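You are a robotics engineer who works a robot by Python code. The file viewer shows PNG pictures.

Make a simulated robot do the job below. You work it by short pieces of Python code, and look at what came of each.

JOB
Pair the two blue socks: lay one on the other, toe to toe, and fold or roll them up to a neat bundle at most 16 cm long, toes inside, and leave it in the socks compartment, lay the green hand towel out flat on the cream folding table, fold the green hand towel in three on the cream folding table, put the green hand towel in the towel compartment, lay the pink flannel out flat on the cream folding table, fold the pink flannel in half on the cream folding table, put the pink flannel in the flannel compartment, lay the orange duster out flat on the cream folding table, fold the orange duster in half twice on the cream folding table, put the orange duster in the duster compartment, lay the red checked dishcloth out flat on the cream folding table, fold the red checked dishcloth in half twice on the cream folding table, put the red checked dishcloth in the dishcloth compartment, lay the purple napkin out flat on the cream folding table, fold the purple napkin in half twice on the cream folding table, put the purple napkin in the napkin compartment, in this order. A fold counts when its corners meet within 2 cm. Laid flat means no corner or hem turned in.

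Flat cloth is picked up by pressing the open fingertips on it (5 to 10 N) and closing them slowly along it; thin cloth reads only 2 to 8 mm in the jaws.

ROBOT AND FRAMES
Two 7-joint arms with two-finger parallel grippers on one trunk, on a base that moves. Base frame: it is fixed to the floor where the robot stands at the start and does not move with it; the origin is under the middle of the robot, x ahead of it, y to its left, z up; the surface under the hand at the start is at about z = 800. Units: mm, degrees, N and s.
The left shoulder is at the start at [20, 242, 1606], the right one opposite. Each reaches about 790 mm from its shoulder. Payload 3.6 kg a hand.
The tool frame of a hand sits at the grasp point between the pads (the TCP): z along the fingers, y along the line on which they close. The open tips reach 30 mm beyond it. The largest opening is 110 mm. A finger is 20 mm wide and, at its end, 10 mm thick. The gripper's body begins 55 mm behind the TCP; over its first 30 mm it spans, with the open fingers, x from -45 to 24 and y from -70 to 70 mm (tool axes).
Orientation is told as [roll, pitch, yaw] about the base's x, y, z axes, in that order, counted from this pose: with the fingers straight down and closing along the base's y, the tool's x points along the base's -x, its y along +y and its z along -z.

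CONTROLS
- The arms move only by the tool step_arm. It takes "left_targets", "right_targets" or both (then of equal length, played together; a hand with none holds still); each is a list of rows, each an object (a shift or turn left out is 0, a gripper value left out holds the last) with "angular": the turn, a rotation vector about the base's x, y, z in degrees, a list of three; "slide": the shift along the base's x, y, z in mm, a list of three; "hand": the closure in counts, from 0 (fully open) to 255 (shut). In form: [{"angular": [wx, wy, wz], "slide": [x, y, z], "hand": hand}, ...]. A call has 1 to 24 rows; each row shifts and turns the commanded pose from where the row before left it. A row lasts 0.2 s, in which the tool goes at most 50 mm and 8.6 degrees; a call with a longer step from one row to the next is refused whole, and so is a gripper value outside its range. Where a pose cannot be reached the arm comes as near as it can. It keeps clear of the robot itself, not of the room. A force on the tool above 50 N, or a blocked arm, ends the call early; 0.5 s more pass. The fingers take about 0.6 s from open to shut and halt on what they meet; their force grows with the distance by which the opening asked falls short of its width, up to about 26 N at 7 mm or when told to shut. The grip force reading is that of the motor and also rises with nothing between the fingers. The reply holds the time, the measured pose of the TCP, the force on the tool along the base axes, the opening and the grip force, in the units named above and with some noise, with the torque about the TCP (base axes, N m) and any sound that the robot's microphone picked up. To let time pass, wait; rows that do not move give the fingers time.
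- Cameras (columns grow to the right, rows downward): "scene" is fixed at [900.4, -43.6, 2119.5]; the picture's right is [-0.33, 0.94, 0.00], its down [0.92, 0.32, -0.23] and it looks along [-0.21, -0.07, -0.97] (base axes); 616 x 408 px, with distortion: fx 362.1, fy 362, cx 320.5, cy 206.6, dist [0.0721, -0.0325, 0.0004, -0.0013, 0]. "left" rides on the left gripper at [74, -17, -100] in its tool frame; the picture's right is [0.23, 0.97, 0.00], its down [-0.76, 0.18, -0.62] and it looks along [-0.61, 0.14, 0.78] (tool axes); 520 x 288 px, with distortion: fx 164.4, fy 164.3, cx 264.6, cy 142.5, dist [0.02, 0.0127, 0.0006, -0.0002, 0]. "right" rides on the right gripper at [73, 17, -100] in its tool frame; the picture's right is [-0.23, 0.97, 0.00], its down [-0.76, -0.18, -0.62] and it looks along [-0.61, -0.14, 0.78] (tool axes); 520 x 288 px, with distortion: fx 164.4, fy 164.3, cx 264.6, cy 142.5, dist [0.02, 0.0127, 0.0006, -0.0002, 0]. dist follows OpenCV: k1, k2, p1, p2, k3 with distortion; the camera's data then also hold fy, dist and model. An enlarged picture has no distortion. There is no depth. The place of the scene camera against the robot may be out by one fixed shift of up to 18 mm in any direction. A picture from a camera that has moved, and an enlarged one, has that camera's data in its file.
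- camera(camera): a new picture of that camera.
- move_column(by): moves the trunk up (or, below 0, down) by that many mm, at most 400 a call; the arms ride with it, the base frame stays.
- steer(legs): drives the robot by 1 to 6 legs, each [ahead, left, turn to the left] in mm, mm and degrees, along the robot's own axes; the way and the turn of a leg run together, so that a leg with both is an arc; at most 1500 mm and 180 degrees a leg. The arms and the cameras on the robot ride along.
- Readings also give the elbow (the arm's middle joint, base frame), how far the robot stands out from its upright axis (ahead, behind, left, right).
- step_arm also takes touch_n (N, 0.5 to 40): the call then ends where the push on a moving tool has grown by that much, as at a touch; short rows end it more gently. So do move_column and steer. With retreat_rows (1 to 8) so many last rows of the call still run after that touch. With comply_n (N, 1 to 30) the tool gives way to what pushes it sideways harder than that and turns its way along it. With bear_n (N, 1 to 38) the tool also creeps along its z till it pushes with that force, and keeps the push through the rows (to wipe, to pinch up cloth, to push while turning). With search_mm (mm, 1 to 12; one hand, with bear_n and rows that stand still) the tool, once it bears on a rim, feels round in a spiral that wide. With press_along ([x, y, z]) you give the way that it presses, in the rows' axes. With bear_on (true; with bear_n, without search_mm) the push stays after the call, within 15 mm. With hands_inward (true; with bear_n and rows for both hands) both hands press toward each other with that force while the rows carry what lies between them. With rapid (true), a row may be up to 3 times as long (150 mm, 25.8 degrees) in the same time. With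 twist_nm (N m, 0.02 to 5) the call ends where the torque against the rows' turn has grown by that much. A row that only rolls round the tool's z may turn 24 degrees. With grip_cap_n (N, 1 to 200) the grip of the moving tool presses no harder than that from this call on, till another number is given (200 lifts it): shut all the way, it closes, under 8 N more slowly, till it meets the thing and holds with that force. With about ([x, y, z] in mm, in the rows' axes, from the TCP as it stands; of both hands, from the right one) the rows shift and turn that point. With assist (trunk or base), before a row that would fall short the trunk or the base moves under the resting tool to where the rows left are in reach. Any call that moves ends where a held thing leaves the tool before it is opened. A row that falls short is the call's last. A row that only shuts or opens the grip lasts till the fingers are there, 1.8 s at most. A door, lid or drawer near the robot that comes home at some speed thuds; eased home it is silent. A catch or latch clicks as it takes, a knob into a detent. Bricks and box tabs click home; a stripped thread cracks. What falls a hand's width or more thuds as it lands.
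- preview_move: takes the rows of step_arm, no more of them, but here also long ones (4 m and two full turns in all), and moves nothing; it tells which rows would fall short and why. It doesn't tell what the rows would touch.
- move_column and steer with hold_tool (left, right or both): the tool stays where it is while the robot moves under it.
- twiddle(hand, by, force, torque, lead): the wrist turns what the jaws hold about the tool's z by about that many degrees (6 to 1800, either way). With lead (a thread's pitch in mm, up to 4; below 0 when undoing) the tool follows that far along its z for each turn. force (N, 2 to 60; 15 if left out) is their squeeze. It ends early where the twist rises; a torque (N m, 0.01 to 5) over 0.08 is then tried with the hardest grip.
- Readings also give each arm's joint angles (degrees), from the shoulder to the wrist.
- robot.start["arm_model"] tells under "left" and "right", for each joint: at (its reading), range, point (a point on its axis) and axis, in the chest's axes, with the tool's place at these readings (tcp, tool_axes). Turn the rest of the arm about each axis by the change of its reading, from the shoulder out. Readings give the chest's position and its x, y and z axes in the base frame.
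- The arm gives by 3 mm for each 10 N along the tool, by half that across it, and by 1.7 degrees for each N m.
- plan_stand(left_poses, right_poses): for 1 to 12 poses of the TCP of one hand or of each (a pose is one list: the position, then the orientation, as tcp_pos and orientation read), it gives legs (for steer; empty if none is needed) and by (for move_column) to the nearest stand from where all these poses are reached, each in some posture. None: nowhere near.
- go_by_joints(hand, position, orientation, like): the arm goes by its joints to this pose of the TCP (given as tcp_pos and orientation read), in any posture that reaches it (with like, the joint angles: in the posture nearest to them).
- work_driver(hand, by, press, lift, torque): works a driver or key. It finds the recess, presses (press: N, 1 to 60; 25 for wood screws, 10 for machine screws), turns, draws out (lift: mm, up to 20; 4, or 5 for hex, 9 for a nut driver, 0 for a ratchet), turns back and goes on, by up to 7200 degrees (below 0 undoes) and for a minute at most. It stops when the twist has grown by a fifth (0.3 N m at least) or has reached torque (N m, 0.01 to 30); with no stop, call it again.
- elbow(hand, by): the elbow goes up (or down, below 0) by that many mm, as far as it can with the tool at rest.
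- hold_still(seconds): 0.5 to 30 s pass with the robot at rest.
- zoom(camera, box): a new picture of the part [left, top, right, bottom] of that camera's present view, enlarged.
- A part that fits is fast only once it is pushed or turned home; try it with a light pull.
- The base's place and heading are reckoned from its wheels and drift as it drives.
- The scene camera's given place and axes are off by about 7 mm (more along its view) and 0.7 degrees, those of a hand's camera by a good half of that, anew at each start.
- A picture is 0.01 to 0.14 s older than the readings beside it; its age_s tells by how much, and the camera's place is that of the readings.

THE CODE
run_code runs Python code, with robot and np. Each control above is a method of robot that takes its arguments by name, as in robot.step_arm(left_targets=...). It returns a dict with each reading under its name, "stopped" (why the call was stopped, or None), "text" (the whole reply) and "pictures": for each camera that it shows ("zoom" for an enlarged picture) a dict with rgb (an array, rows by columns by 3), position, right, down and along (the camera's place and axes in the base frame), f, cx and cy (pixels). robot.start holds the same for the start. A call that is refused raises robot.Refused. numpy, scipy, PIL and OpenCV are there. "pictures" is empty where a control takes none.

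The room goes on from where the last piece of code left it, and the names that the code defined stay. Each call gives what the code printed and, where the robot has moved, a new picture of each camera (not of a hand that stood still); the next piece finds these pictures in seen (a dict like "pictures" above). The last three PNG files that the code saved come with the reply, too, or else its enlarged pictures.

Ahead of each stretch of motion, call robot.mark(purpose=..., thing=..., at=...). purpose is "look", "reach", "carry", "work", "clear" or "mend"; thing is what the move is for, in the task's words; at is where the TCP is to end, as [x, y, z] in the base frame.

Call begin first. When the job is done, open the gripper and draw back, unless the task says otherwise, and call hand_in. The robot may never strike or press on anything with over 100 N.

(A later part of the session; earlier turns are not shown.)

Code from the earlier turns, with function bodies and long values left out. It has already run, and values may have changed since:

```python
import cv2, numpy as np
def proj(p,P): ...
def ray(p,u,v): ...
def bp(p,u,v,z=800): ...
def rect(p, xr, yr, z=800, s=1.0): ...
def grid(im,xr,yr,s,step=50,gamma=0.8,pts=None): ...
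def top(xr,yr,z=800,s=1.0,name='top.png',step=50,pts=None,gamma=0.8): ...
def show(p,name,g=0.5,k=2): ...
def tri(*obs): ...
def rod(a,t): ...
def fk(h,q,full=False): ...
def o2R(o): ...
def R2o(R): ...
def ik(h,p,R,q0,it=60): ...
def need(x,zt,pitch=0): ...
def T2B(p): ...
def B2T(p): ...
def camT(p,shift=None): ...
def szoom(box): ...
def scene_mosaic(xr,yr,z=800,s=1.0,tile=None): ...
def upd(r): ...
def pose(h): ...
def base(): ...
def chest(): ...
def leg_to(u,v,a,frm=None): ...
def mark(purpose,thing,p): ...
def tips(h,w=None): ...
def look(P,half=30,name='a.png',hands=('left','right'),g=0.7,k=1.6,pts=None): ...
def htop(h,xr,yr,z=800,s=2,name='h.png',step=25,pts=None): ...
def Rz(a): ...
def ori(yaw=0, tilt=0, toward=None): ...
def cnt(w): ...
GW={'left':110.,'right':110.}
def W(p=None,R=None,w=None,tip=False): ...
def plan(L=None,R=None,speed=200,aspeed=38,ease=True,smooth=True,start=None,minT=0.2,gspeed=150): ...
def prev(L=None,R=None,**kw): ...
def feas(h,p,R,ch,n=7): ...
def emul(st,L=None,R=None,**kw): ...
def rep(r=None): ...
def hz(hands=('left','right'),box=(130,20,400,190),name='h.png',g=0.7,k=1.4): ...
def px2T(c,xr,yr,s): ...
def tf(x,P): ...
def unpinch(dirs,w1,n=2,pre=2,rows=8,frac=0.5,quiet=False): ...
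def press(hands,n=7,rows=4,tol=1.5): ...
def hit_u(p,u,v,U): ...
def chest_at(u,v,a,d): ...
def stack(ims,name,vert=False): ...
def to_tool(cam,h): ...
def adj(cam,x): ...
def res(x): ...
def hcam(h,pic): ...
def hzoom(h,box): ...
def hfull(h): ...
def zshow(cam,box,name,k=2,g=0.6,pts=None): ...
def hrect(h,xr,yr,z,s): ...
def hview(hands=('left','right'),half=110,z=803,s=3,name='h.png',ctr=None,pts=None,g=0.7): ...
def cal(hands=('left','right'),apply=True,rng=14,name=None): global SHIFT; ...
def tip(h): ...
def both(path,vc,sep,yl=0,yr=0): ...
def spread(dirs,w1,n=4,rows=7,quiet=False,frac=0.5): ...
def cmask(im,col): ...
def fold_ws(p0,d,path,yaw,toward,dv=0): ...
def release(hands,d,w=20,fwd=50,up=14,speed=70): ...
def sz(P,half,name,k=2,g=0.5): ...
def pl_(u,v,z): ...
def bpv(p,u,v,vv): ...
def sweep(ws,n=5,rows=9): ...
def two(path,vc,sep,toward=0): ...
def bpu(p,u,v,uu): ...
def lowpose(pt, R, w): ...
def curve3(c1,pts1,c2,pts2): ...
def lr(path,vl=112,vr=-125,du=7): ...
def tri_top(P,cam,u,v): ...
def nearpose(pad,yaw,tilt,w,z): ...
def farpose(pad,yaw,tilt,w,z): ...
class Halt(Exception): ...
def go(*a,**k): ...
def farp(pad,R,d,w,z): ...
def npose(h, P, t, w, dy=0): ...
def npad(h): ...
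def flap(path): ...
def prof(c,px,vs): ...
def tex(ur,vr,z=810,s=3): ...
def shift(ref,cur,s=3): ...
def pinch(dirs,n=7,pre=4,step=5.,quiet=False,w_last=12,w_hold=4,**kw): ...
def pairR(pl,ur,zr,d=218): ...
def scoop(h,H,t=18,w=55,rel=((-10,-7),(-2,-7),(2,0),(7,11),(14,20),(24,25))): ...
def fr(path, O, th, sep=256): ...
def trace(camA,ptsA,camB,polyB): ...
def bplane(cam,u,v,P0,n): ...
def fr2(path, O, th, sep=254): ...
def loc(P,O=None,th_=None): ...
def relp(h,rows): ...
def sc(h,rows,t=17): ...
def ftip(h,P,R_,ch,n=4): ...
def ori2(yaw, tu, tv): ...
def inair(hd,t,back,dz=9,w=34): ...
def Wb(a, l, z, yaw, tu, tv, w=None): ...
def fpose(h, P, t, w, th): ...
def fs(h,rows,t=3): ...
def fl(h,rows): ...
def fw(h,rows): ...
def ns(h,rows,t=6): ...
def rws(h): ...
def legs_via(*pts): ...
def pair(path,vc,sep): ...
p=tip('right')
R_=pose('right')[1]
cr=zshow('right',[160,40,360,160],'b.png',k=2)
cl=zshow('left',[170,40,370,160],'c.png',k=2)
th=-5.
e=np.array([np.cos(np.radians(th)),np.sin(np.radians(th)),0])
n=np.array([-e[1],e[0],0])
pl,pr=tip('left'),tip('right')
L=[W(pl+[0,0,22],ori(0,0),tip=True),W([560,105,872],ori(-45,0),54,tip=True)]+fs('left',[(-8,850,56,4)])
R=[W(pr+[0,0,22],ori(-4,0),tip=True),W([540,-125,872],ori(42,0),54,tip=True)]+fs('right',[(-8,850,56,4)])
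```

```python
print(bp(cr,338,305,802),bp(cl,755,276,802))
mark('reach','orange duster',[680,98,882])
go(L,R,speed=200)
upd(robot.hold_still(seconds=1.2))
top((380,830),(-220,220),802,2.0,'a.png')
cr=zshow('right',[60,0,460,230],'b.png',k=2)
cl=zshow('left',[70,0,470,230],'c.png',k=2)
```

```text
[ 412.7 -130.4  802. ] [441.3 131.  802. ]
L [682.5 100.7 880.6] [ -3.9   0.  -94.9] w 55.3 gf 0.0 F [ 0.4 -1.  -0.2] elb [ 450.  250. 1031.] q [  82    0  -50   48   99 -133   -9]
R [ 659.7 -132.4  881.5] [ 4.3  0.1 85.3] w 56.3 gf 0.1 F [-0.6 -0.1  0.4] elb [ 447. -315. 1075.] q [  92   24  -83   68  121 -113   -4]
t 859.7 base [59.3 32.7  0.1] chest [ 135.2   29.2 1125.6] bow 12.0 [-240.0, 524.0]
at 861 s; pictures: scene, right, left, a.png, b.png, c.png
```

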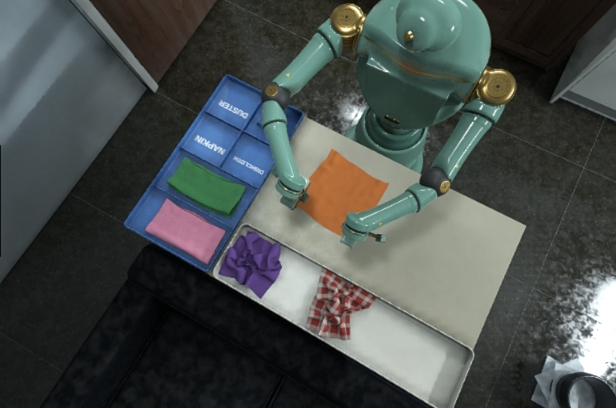

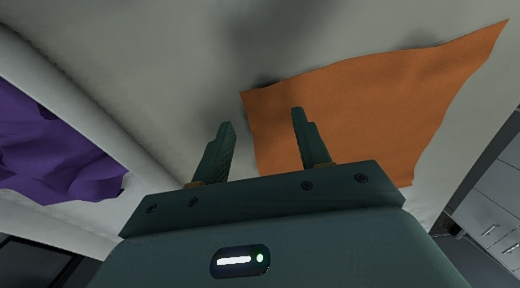

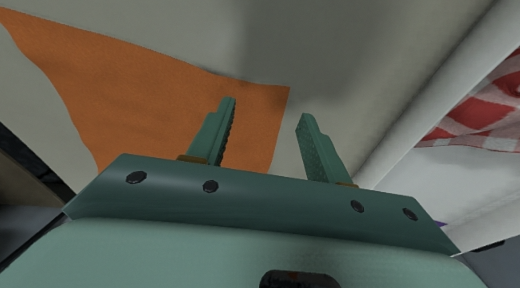

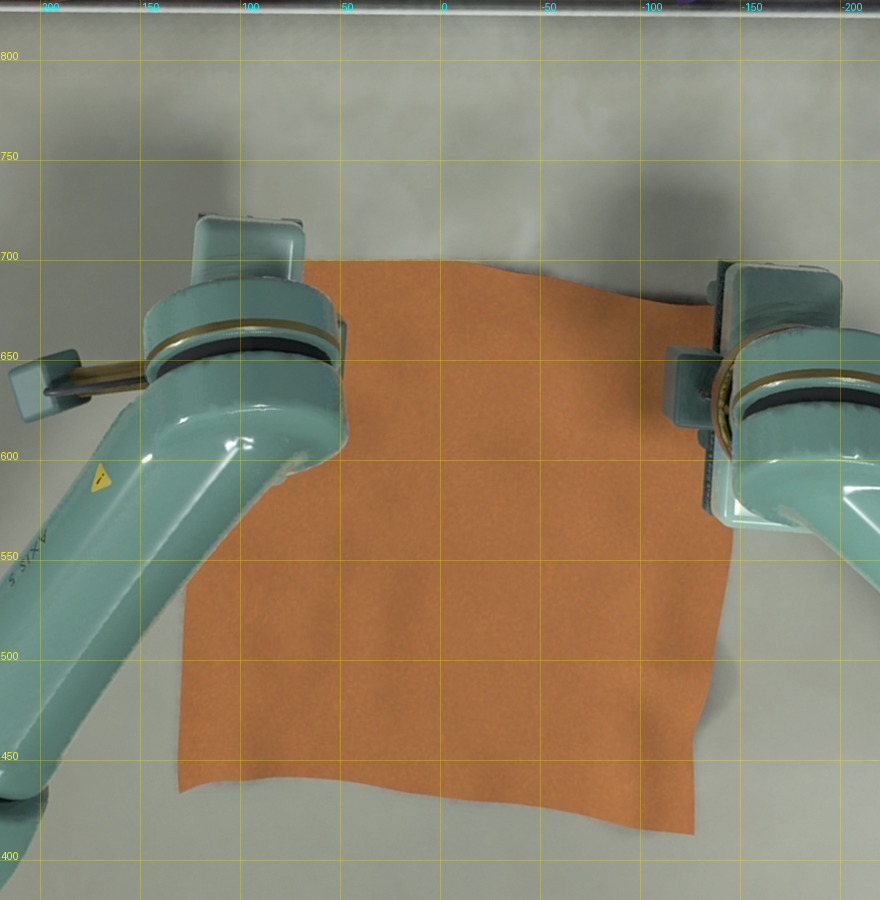

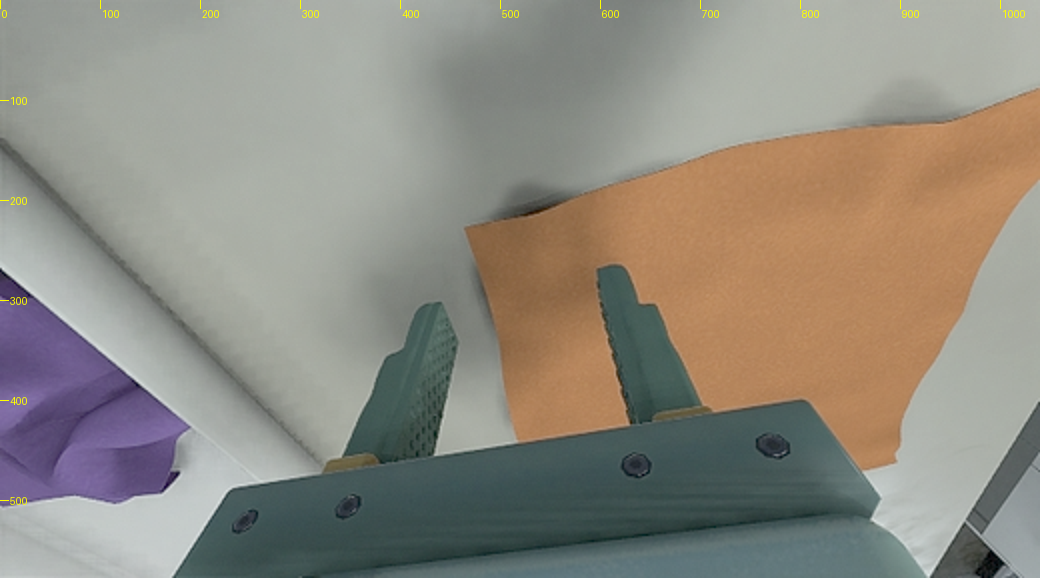

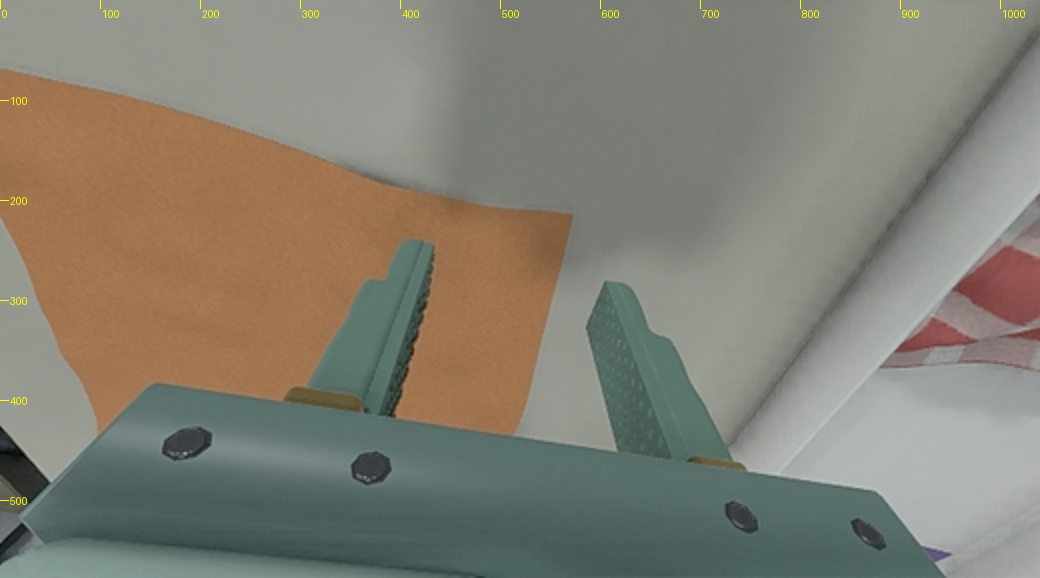

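```python
print(bp(cr,465,227,802),bp(cr,480,270,802),bp(cr,492,310,802),bp(cr,505,370,802))
print(bp(cl,573,213,802),bp(cl,560,270,802),bp(cl,548,320,802))
print(tips('left'),tips('right'))
```

```text
[ 675.4 -154.1  802. ] [ 677. -133.  802.] [ 679.7 -110.8  802. ] [686.9 -72.2 802. ]
[700.7 114.9 802. ] [701.   88.9 802. ] [701.   61.8 802. ]
[[[652.1  93.1 852.5]
  [653.8 113.  852.5]
  [643.9 113.9 853.1]
  [642.2  94.  853.1]]

 [[707.1  88.5 848.7]
  [708.8 108.4 848.7]
  [718.7 107.6 848. ]
  [717.   87.7 848. ]]] [[[ 686.3 -124.9  849.4]
  [ 684.7 -144.8  849.4]
  [ 694.6 -145.6  848.6]
  [ 696.3 -125.7  848.6]]

 [[ 630.4 -120.2  853.6]
  [ 628.7 -140.1  853.6]
  [ 618.8 -139.3  854.4]
  [ 620.5 -119.3  854.3]]]
at 861 s; pictures: none, as the robot has not moved
```

```python
HH={'left':np.array([701,99,0.]),'right':np.array([676.5,-138,0.])}
mark('reach','orange duster',[680,100,836])
go(fs('left',[(-5,815,56,7),(-5,804.5,56,7)]),fs('right',[(-5,815,56,7),(-5,804.5,56,7)]),speed=80,quiet=True)
r=press(['left','right'],n=2,rows=3);rep(r)
ZT={h:tips(h)[:,:,2].min() for h in HH};print(ZT)
for h in HH: 
    T=tips(h);i=np.argmax(T[:,:,0].mean(1));print(h,T[i])
cr=zshow('right',[170,50,350,160],'b.png',k=2)
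cl=zshow('left',[180,50,360,160],'c.png',k=2)
```

```text
L [681.6 100.1 836.5] [ -7.    0.1 -95.2] w 55.3 gf 0.0 F [ 0.1 -0.5 -0.3] elb [ 447.  232. 1026.] q [  80   -3  -51   38   93 -126  -19]
R [ 656.5 -136.2  834.3] [ 6.7 -0.  84.7] w 56.2 gf 0.1 F [-0.8  0.3  1.5] elb [ 446. -304. 1051.] q [  88   23  -83   65  118 -110   -8]
t 863.3 base [59.3 32.7  0.1] chest [ 135.1   29.2 1125.6] bow 12.0 [-240.0, 524.0]
{'left': np.float64(802.117833728415), 'right': np.float64(800.0597254303608)}
left [[704.3  88.  803.3]
 [706.2 107.9 803.4]
 [716.  107.  802.2]
 [714.2  87.1 802.1]]
right [[ 681.7 -128.5  801.2]
 [ 679.9 -148.4  801.2]
 [ 689.8 -149.3  800.1]
 [ 691.6 -129.4  800.1]]
at 863 s; pictures: scene, right, left, b.png, c.png
```

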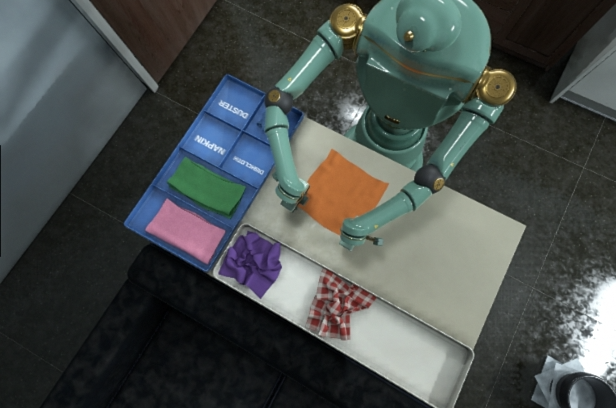

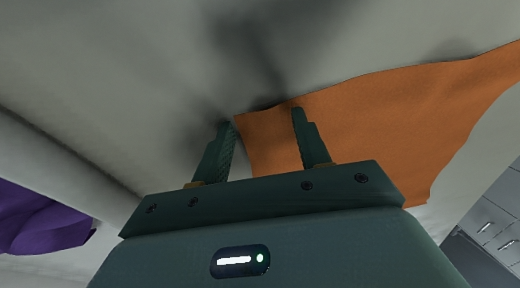

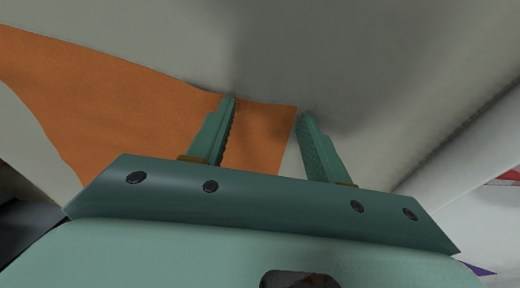

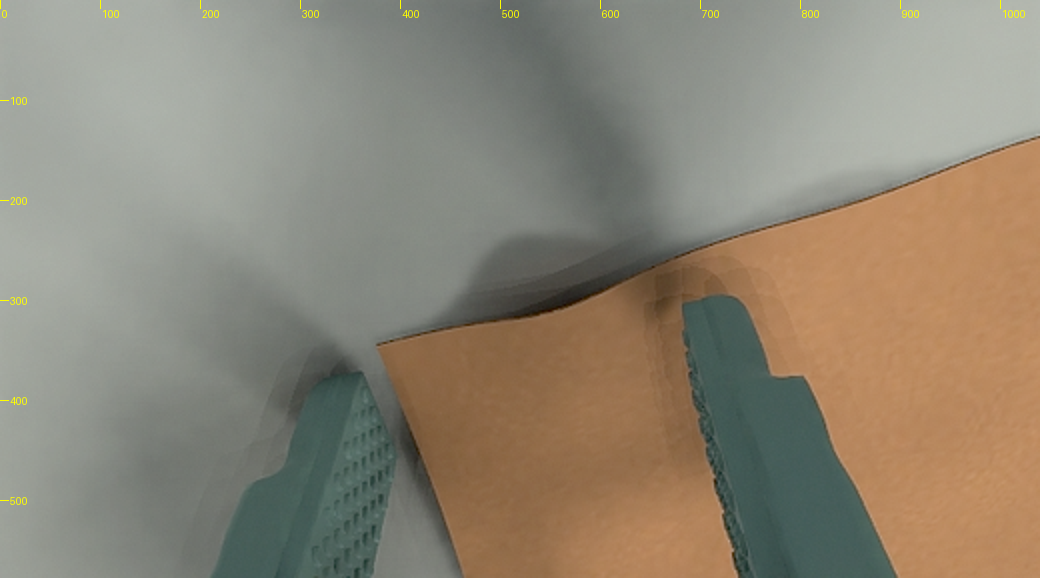

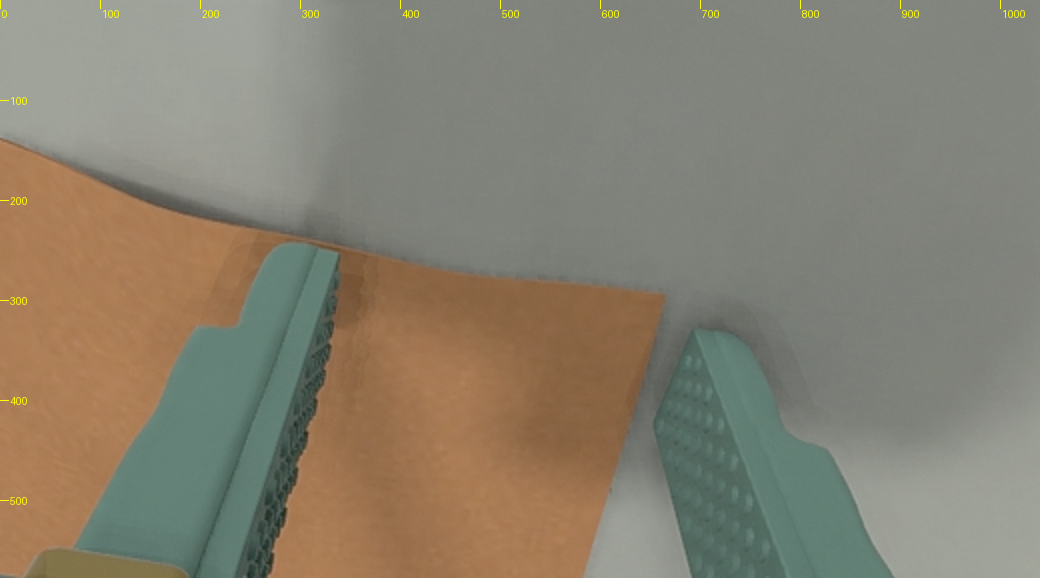

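```python
mark('work','orange duster',[662,101,853])
def scoop_rows(z0): return [(-2,z0,56,5.5),(4,z0,56,5.5),(7,805,56,6),(11,812,56,7),(16,819,46,7),(21,823,40,7)]
go(fs('left',scoop_rows(800.6)),fs('right',scoop_rows(801.1)),speed=25)
cr=zshow('right',[170,50,350,160],'b.png',k=2)
cl=zshow('left',[180,50,360,160],'c.png',k=2)
```

```text
L [665.1 102.7 854.1] [ -6.8  -0.3 -95. ] w 40.6 gf 0.0 F [ 1.7 -0.   0.2] elb [ 445.  256. 1009.] q [  78    2  -51   52  101 -135   -6]
R [ 639.1 -136.4  853.2] [ 7.  -0.1 85.2] w 40.6 gf 0.0 F [ 0.3  0.2 -0.2] elb [ 443. -324. 1063.] q [  90   26  -83   72  121 -112   -3]
t 865.2 base [59.3 32.7  0.1] chest [ 135.2   29.2 1125.6] bow 12.0 [-240.0, 524.0]
at 865 s; pictures: scene, right, left, b.png, c.png
```

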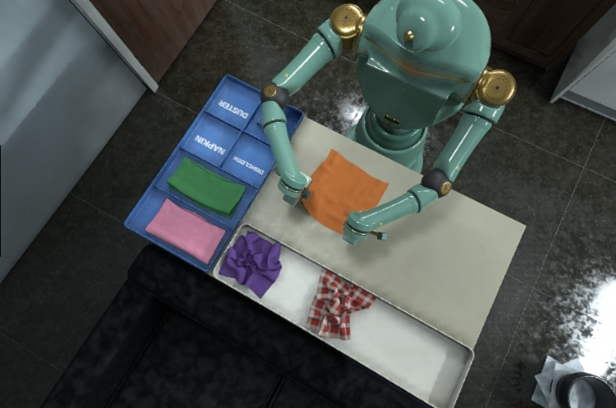

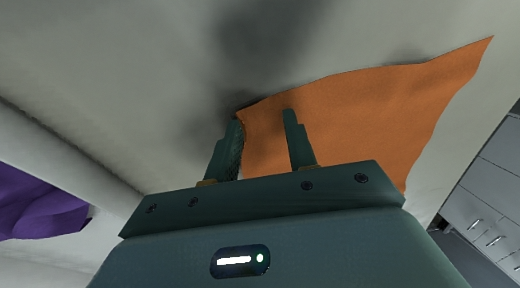

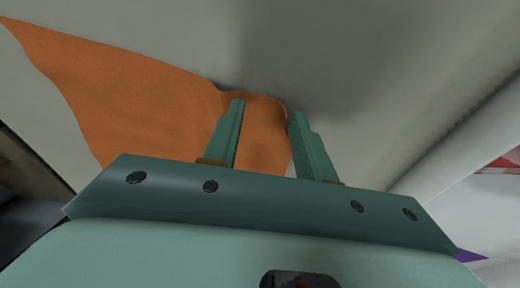

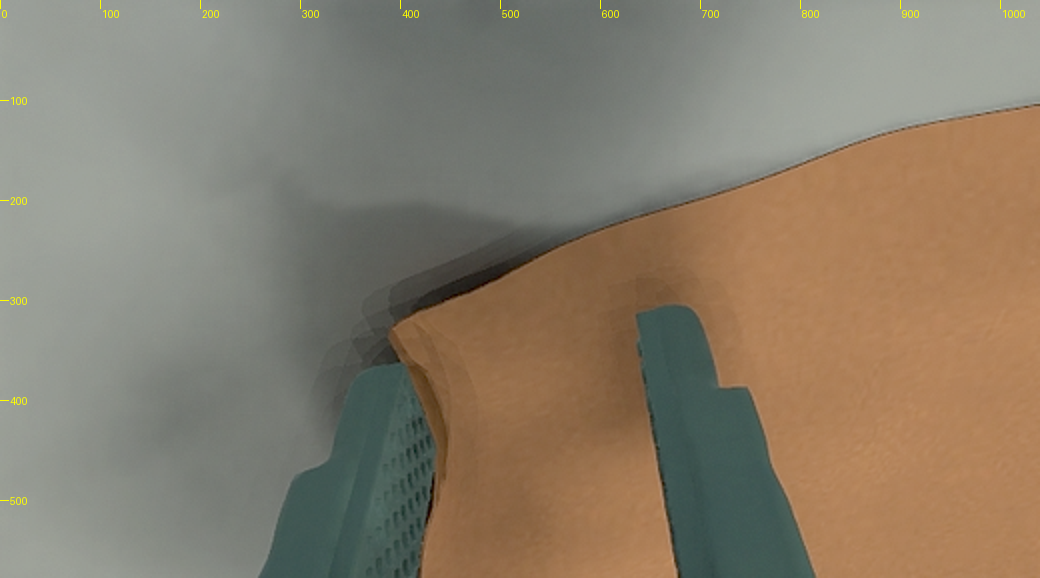

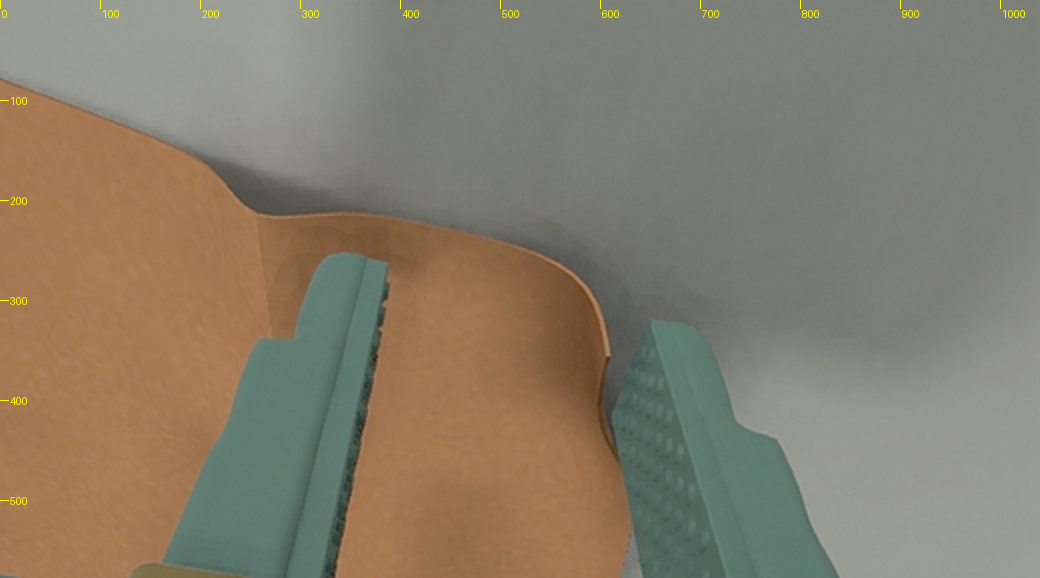

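```python
rows=[(21,821,26,7),(20,815,18,7),(19,809,15,7),(20,807,11,7)]
go(fs('left',rows),fs('right',rows),speed=25)
cr=zshow('right',[190,60,330,150],'b.png',k=2)
cl=zshow('left',[200,60,340,150],'c.png',k=2)
```

```text
L [678.2 100.9 835.2] [ -7.5   0.2 -95. ] w 10.2 gf 0.1 F [ 0.3 -0.2  0.4] elb [ 446.  237. 1020.] q [  80   -3  -51   40   94 -127  -17]
R [ 655.6 -135.2  839. ] [ 7.1  0.3 84.9] w 11.2 gf 0.1 F [ 0.5 -0.4 -0.1] elb [ 447. -307. 1052.] q [  88   22  -83   64  119 -111   -7]
t 867.0 base [59.3 32.7  0.1] chest [ 135.2   29.1 1125.6] bow 12.0 [-240.0, 524.0]
at 867 s; pictures: scene, right, left, b.png, c.png
```

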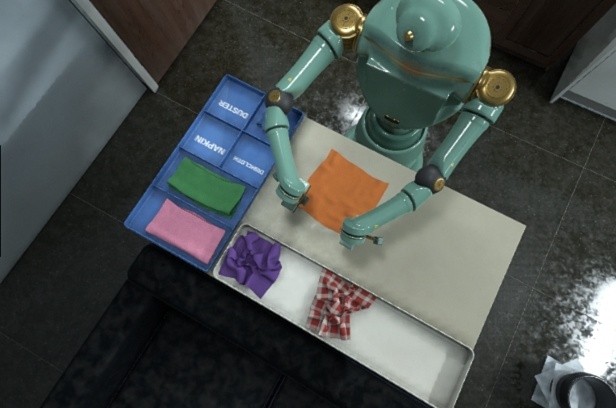

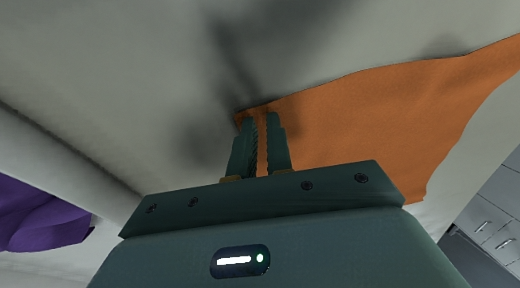

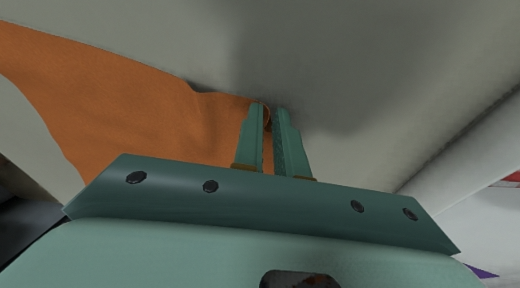

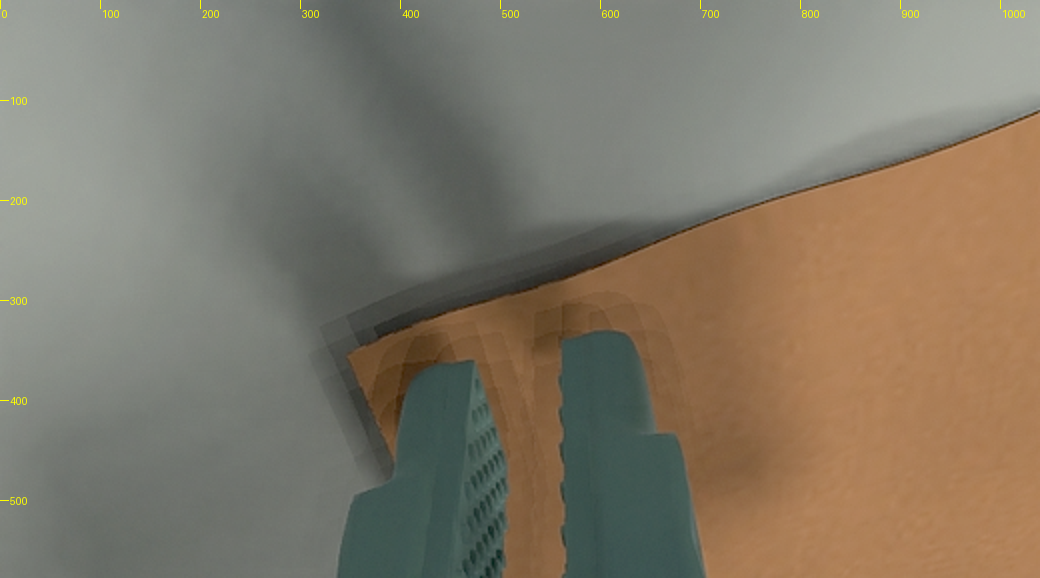

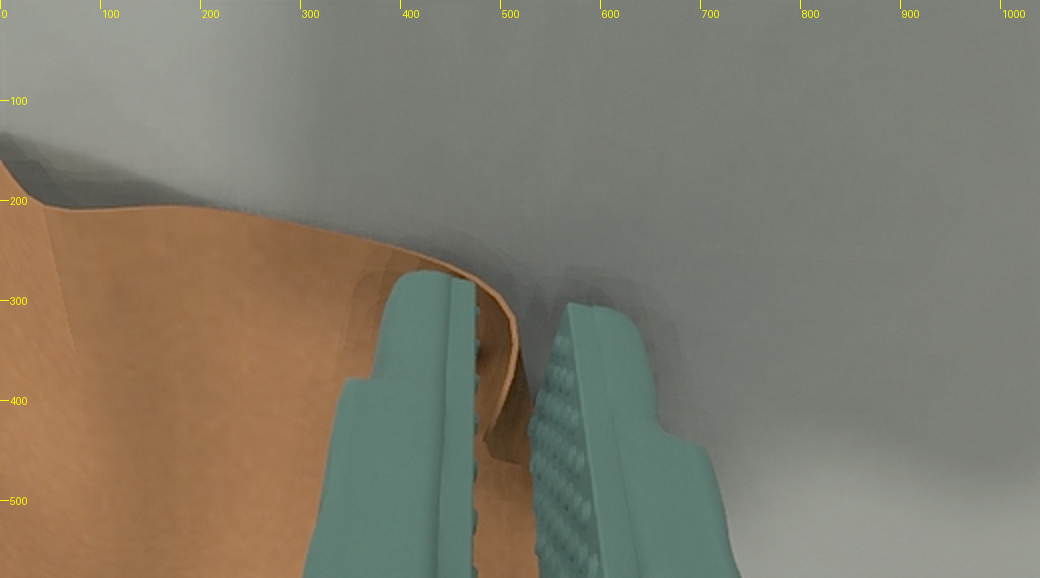

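```python
print(bp(cr,347,353,803),bp(cr,392,465,803),bp(cr,347,353,807))
r=upd(robot.step_arm(left_targets=[{'hand':255,'slide':[float(x) for x in T2B(e*2.5)]},{'hand':255,'slide':[0,0,0]}]));GW['left']=0;rep(r)
```

```text
[ 674.6 -149.3  803. ] [ 676.4 -129.3  803. ] [ 673.7 -151.1  807. ]
L [681.3  99.7 838.4] [ -7.6   0.2 -95. ] w 2.8 gf 4.1 F [-0.3  0.1  0.9] elb [ 451.  231. 1021.] q [  80   -3  -51   38   93 -126  -19]
R [ 655.7 -135.3  839.2] [ 7.1  0.3 84.9] w 11.2 gf 0.0 F [ 0.7 -0.3 -0.5] elb [ 447. -307. 1052.] q [  88   22  -83   64  119 -111   -7]
t 867.7 base [59.3 32.7  0.1] chest [ 135.2   29.3 1125.6] bow 12.0 [-240.0, 524.0]
at 868 s; pictures: scene, left
```

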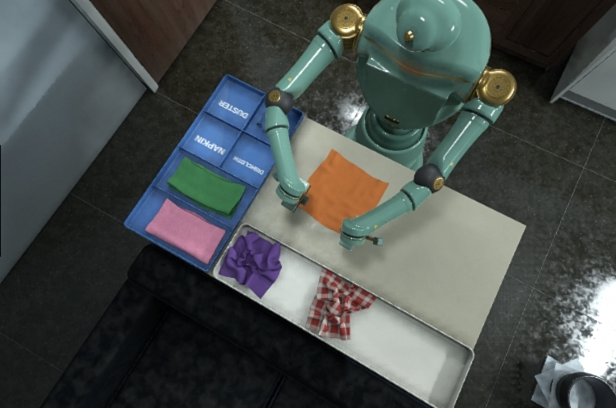

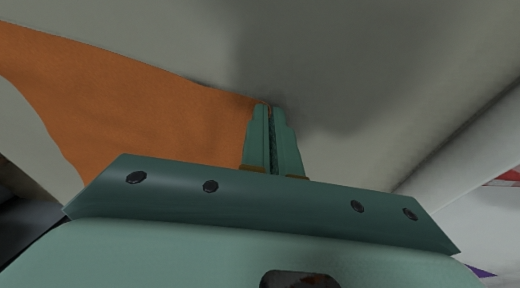

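```python
mark('mend','orange duster',[640,-134,848])
HH['right']=np.array([675,-136,0.])
go(None,fs('right',[(17,813,20,7),(-2,815,50,7),(-5,808,56,6),(-5,801.3,56,5.5)]),speed=60,quiet=True)
go(None,fs('right',[(-2,801.0,56,5.5),(5,801.0,56,5.5),(9,804.5,56,6),(13,809,54,7),(18,814,44,7),(23,817,34,7)]),speed=25)
cr=zshow('right',[170,50,350,160],'b.png',k=2)
```

```text
L [681.4  99.6 838.4] [ -7.5   0.2 -95. ] w 2.8 gf 4.8 F [-0.2  0.8  0.7] elb [ 448.  229. 1022.] q [  80   -3  -51   38   93 -126  -19]
R [ 638.5 -131.6  847.3] [ 7.2  0.3 84.9] w 33.6 gf 0.1 F [ 0.6 -0.5 -0.1] elb [ 439. -320. 1056.] q [  89   25  -84   71  120 -112   -3]
t 871.3 base [59.3 32.7  0.1] chest [ 135.2   29.2 1125.6] bow 12.0 [-240.0, 524.0]
at 871 s; pictures: scene, right, b.png
```

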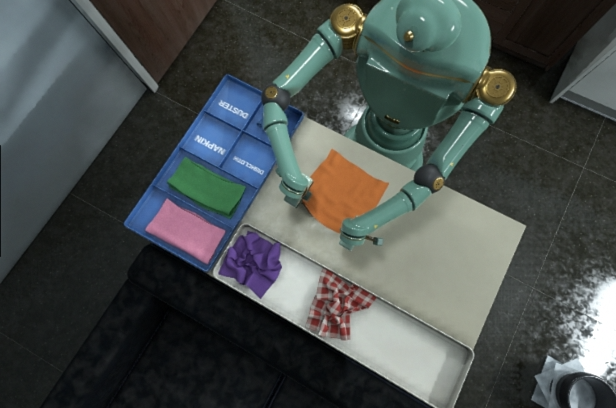

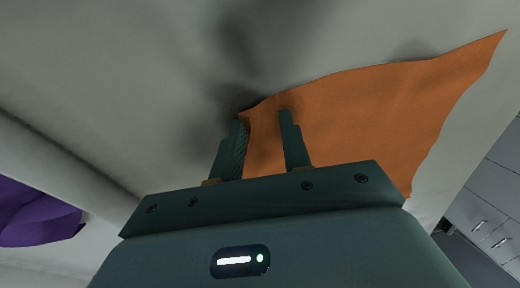

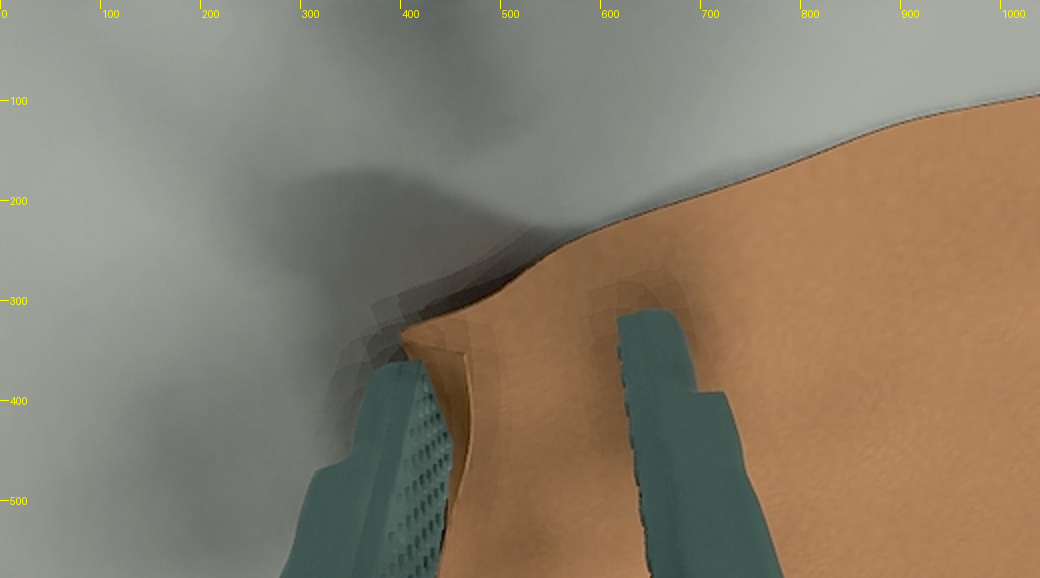

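```python
for p in [(465,352),(402,333),(422,360),(470,420),(455,500)]:
    print(p,[bp(cr,*p,z).round(1) for z in (806,812,818,824)])
print(tips('right'))
```

```text
(465, 352) [array([ 645.9, -137.6,  806. ]), array([ 645. , -140.6,  812. ]), array([ 644.1, -143.6,  818. ]), array([ 643.2, -146.6,  824. ])]
(402, 333) [array([ 655.1, -145.5,  806. ]), array([ 653.8, -148.2,  812. ]), array([ 652.5, -150.9,  818. ]), array([ 651.3, -153.5,  824. ])]
(422, 360) [array([ 653.9, -139.1,  806. ]), array([ 652.7, -142. ,  812. ]), array([ 651.5, -145. ,  818. ]), array([ 650.2, -147.9,  824. ])]
(470, 420) [array([ 650.5, -123.4,  806. ]), array([ 649.4, -127. ,  812. ]), array([ 648.3, -130.6,  818. ]), array([ 647.2, -134.2,  824. ])]
(455, 500) [array([ 660.5, -106.3,  806. ]), array([ 659. , -110.6,  812. ]), array([ 657.6, -114.9,  818. ]), array([ 656.1, -119.2,  824. ])]
[[[ 652.3 -122.9  815.4]
  [ 650.5 -142.8  815.5]
  [ 660.4 -143.7  814.2]
  [ 662.2 -123.8  814.1]]

 [[ 619.1 -119.9  819.6]
  [ 617.3 -139.9  819.7]
  [ 607.4 -139.   820.9]
  [ 609.2 -119.   820.8]]]
at 871 s; pictures: none, as the robot has not moved
```

```python
go(None,fs('right',[(23,816,20,7),(23,814.5,12,7),(22,810,10,7),(21.5,807,9,7)]),speed=25,gspeed=40)
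cr=zshow('right',[190,60,330,150],'b.png',k=2)
```

```text
L [681.4  99.6 838.4] [ -7.5   0.2 -95. ] w 2.8 gf 5.2 F [ 0.3 -0.5  0.6] elb [ 447.  227. 1024.] q [  80   -3  -51   38   93 -126  -19]
R [ 654.5 -135.5  837.4] [ 7.2  0.1 84.7] w 9.1 gf 0.1 F [ 0.7 -0.2 -0.1] elb [ 444. -307. 1051.] q [  88   23  -82   65  118 -111   -7]
t 873.1 base [59.3 32.7  0.1] chest [ 135.2   29.2 1125.6] bow 12.0 [-240.0, 524.0]
at 873 s; pictures: scene, right, b.png
```

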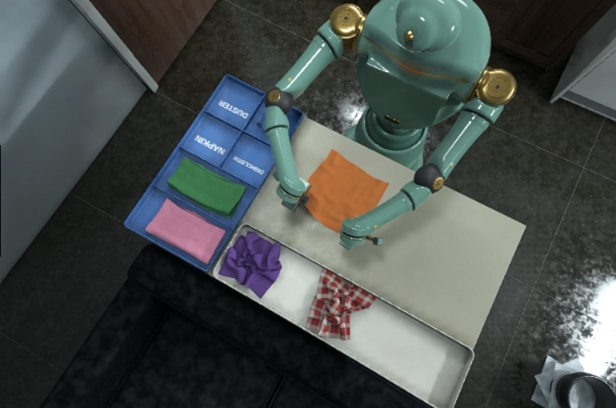

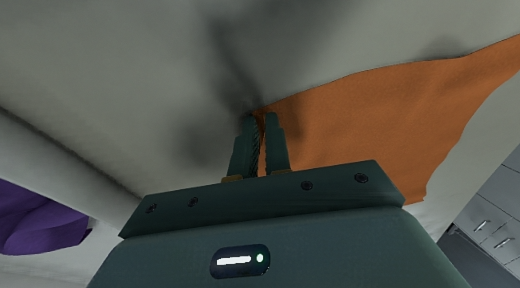

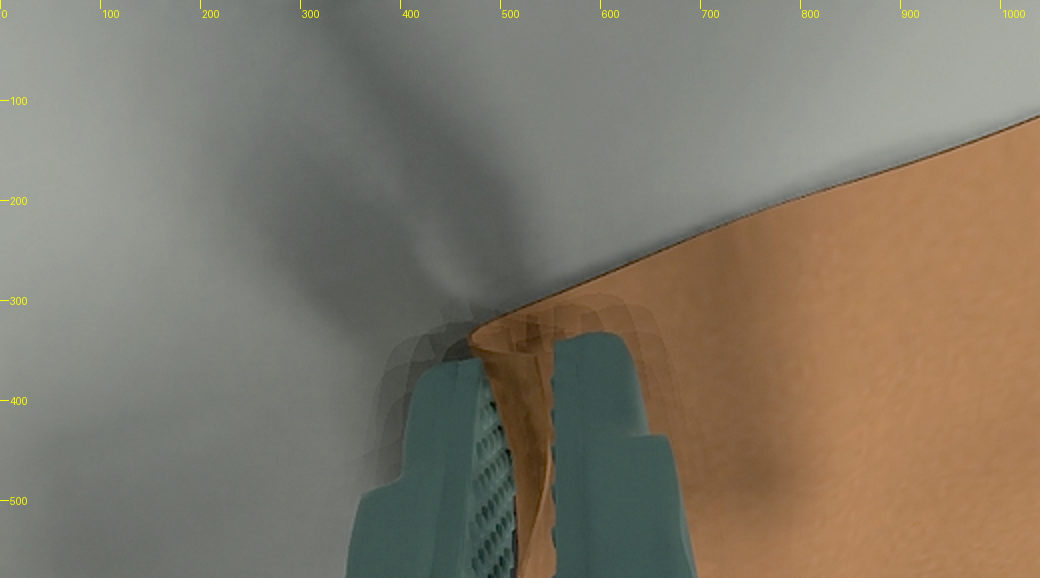

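```python
s=T2B(e*1.5)
r=upd(robot.step_arm(right_targets=[{'slide':[0,0,-2.5]},{'hand':255,'slide':[float(x) for x in s]},{'hand':255,'slide':[0,0,0]}]));GW['right']=0;rep(r)
cr=zshow('right',[190,60,330,150],'b.png',k=2)
cl=zshow('left',[200,60,340,150],'c.png',k=2)
top((380,830),(-220,220),802,2.0,'a.png');
```

```text
L [681.2  99.6 838.4] [ -7.5   0.2 -95. ] w 2.8 gf 4.8 F [0.7 0.1 1.4] elb [ 447.  227. 1024.] q [  80   -3  -51   38   93 -126  -19]
R [ 655.8 -134.5  835.8] [ 7.2  0.1 84.8] w 1.7 gf 25.9 F [-0.4 -0.3  3. ] elb [ 444. -302. 1051.] q [  88   22  -82   64  118 -111   -8]
t 874.0 base [59.3 32.7  0.1] chest [ 135.    29.2 1125.6] bow 12.0 [-240.0, 524.0]
at 874 s; pictures: scene, right, b.png, c.png, a.png
```

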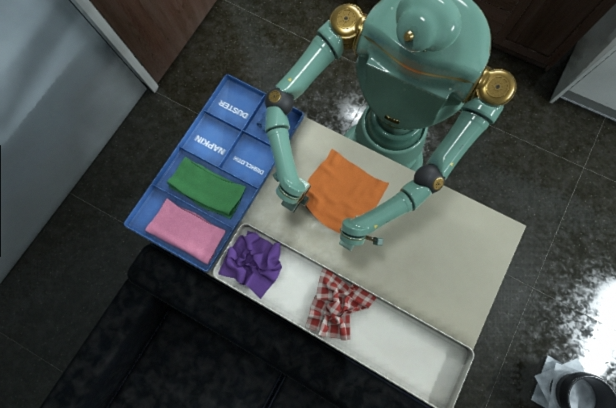

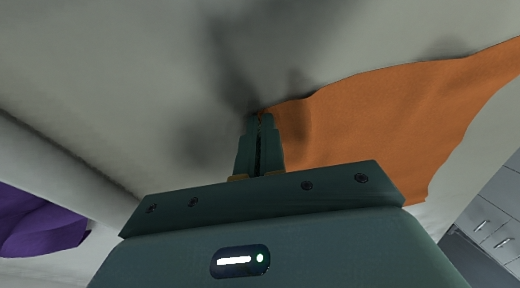

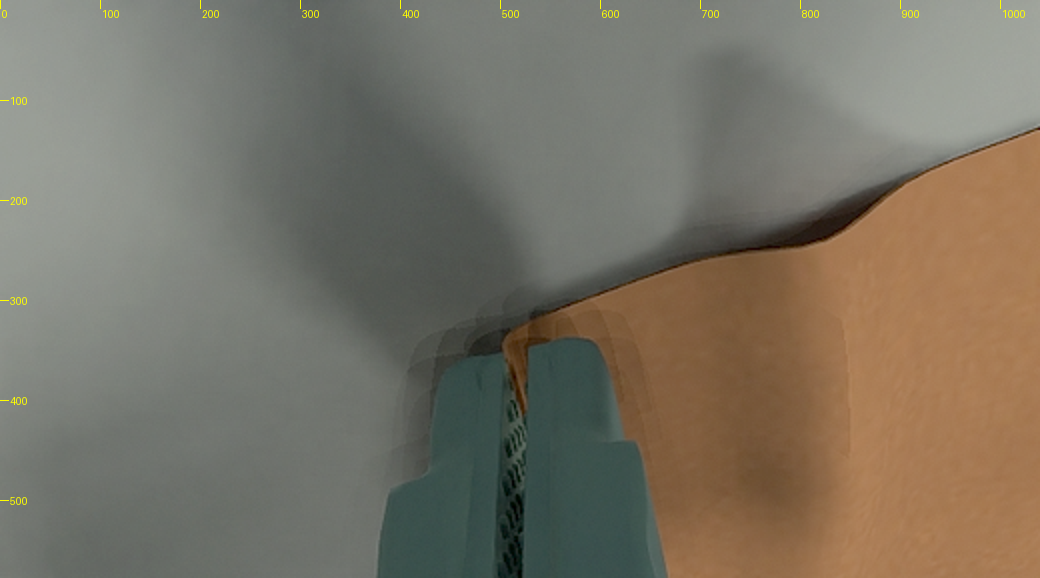

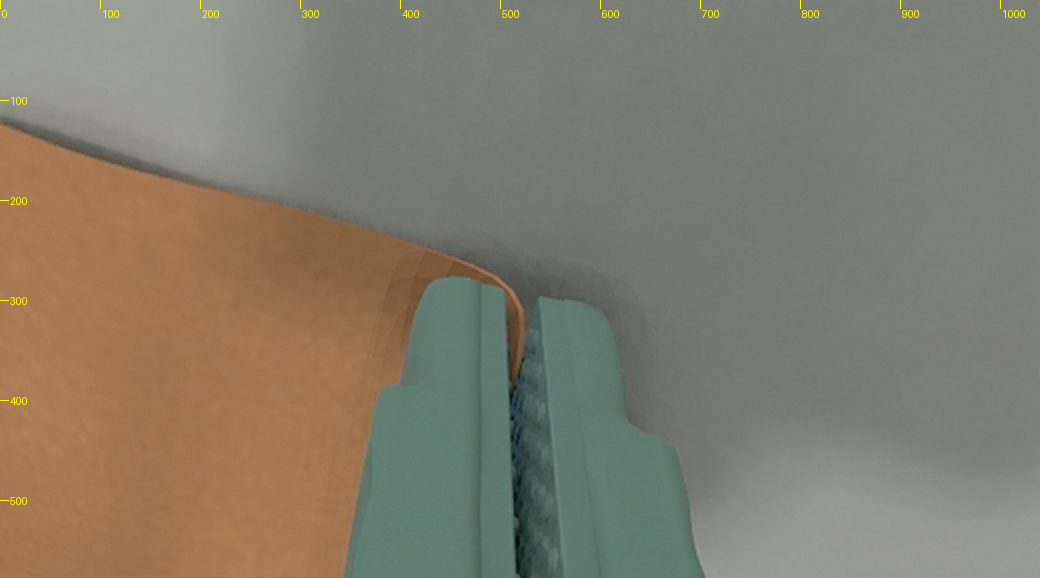

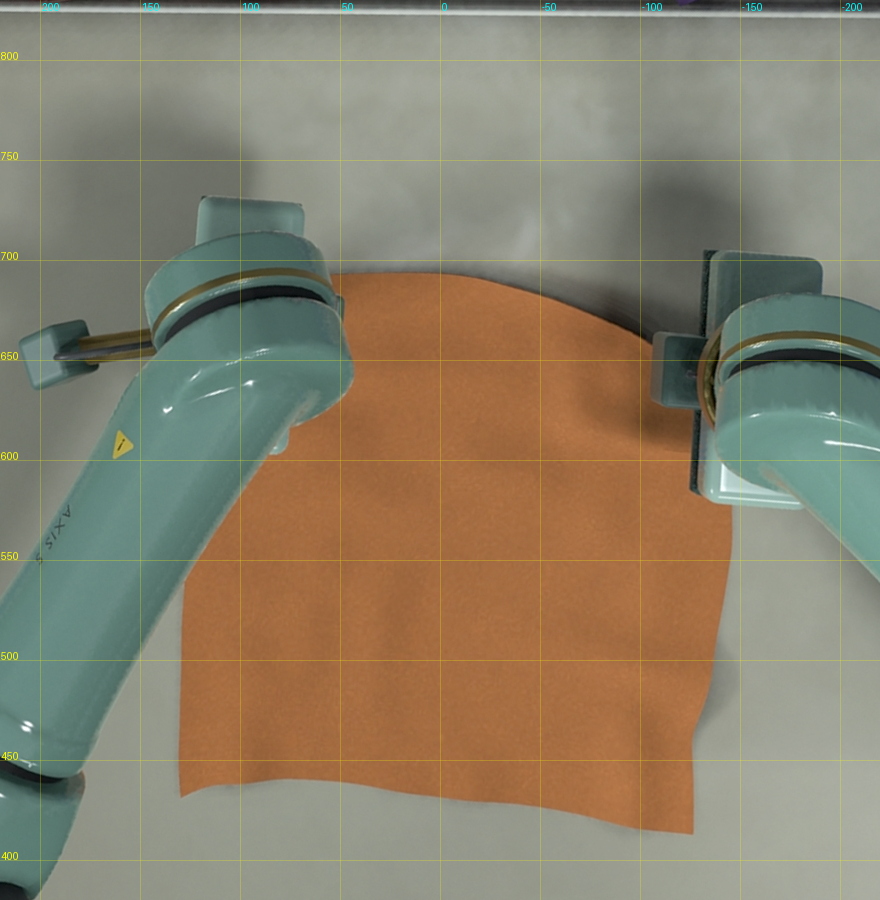

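```python
NC={'left':np.array([433,130.5,0.]),'right':np.array([412.7,-129,0.])}
LAT={'left':-13,'right':12}
for h in NC: d=tip(h)-NC[h];print(h,d@e,d@n)
mark('work','orange duster',[465,114,872])
rows=[(222,835,0),(172,880,3),(133,910,7),(95,893,14),(62,863,22),(44,845,27)]
L=fl('left',rows);R=fl('right',rows)
print([np.linalg.norm(a[0]-b[0]).round(1) for a,b in zip(L,R)],np.linalg.norm(tip('left')-tip('right')))
try: go(L,R,speed=110)
except Halt as ex: print('halt',ex)
top((380,830),(-220,220),802,2.0,'a.png')
cr=zshow('right',[130,20,430,190],'b.png',k=2)
cl=zshow('left',[100,20,400,190],'c.png',k=2)
```

```text
left 246.05561082105032 -9.050243888633393
right 238.91299531478734 15.702469466059277
[np.float64(235.3), np.float64(235.3), np.float64(235.3), np.float64(235.3), np.float64(235.3), np.float64(235.3)] 235.59150525536023
Traceback (most recent call last):
  File "code388", line 8, in <module>
    try: go(L,R,speed=110)
         ~~^^^^^^^^^^^^^^^
  File "code160", line 4, in go
    r=_go(*a,**k)
  File "code11", line 66, in go
    if 'every row is in reach' not in t or 'short' in t: raise RuntimeError('not moved: '+t)
                                                         ^^^^^^^^^^^^^^^^^^^^^^^^^^^^^^^^^^^
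RuntimeError: not moved: right hand would fall short: row 14 (row 14: joint 4 at its end (1 is at the shoulder); short by 3.0 mm and 1.0 degrees; the last pose is in reach with the trunk moved by 50.0 mm; with assist the robot looks for a place from which the rows are in reach)
at 874 s; pictures: scene
```

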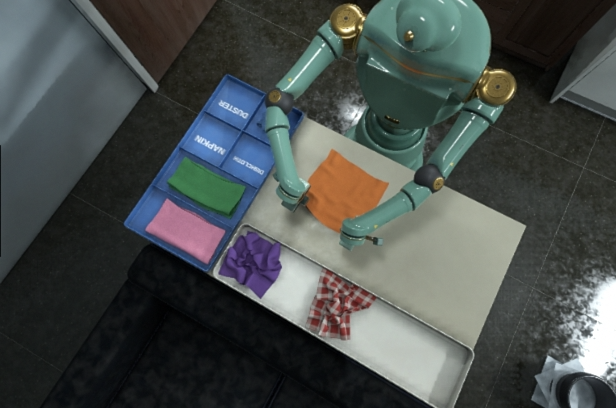

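```python
rows=[(222,835,0),(190,870,2),(166,893,5)]
try: go(fl('left',rows),fl('right',rows),speed=110)
except Halt as ex: print('halt',ex)
r=upd(robot.steer(legs=[[-62,5,0]]));rep(r)
for h in NC: d=tip(h)-NC[h];print(h,d@e,d@n)
rows=[(88,886,14),(62,863,22),(44,845,27)]
print(prev(fl('left',rows+[(19,818,26)]),fl('right',rows+[(19,818,26)]))[1][:300])
try: go(fl('left',rows),fl('right',rows),speed=110)
except Halt as ex: print('halt',ex)
top((380,830),(-220,220),802,2.0,'a.png')
cr=zshow('right',[130,20,430,190],'b.png',k=2)
cl=zshow('left',[100,20,400,190],'c.png',k=2)
```

```text
L [593.9 104.9 922.3] [  5.3  -0.1 -94.9] w 2.1 gf 2.2 F [-0.   0.8 -0.3] elb [ 439.  341. 1016.] q [  79   18  -60   94  117 -141   23]
R [ 575.  -131.2  923.5] [-4.9 -0.2 85.3] w 1.7 gf 25.8 F [0.  0.6 0.5] elb [ 418. -382. 1102.] q [  97   38  -85  104  118 -111   17]
t 876.0 base [59.4 32.7  0.1] chest [ 135.2   29.2 1125.6] bow 12.0 [-240.0, 524.0]
L [531.9 109.3 921.5] [  5.2   0.1 -95.1] w 2.1 gf 2.0 F [ 0.7  0.1 -0.2] elb [ 378.  347. 1013.] q [  79   18  -60   94  117 -141   23]
R [ 515.2 -127.4  921.7] [-5.3 -0.1 85.2] w 1.7 gf 25.8 F [ 0.6  0.1 -0.2] elb [ 355. -379. 1100.] q [  97   38  -85  105  118 -111   17]
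t 877.7 base [-4.4 32.4  0.3] chest [  72.8   33.4 1126.4] bow 12.1 [-239.0, 524.0]
left 103.0981154400347 -12.450348082126009
right 104.77913464666744 10.577575696833778
every row is in reach
L [462.7 115.1 873.3] [ 26.9  -0.1 -94.9] w 2.1 gf 2.3 F [-0.8  0.3 -0.6] elb [321. 384. 938.] q [  61   26  -63  124   84 -135   29]
R [ 443.2 -119.8  871.6] [-26.9  -0.2  85.3] w 1.7 gf 26.2 F [ 0.3 -0.2  0.1] elb [ 331. -401. 1060.] q [  88   43  -93  133   83 -110   41]
t 880.6 base [-4.2 32.3  0.3] chest [  72.3   33.6 1126.8] bow 12.0 [-239.0, 524.0]
at 881 s; pictures: scene, right, left, a.png, b.png, c.png
```

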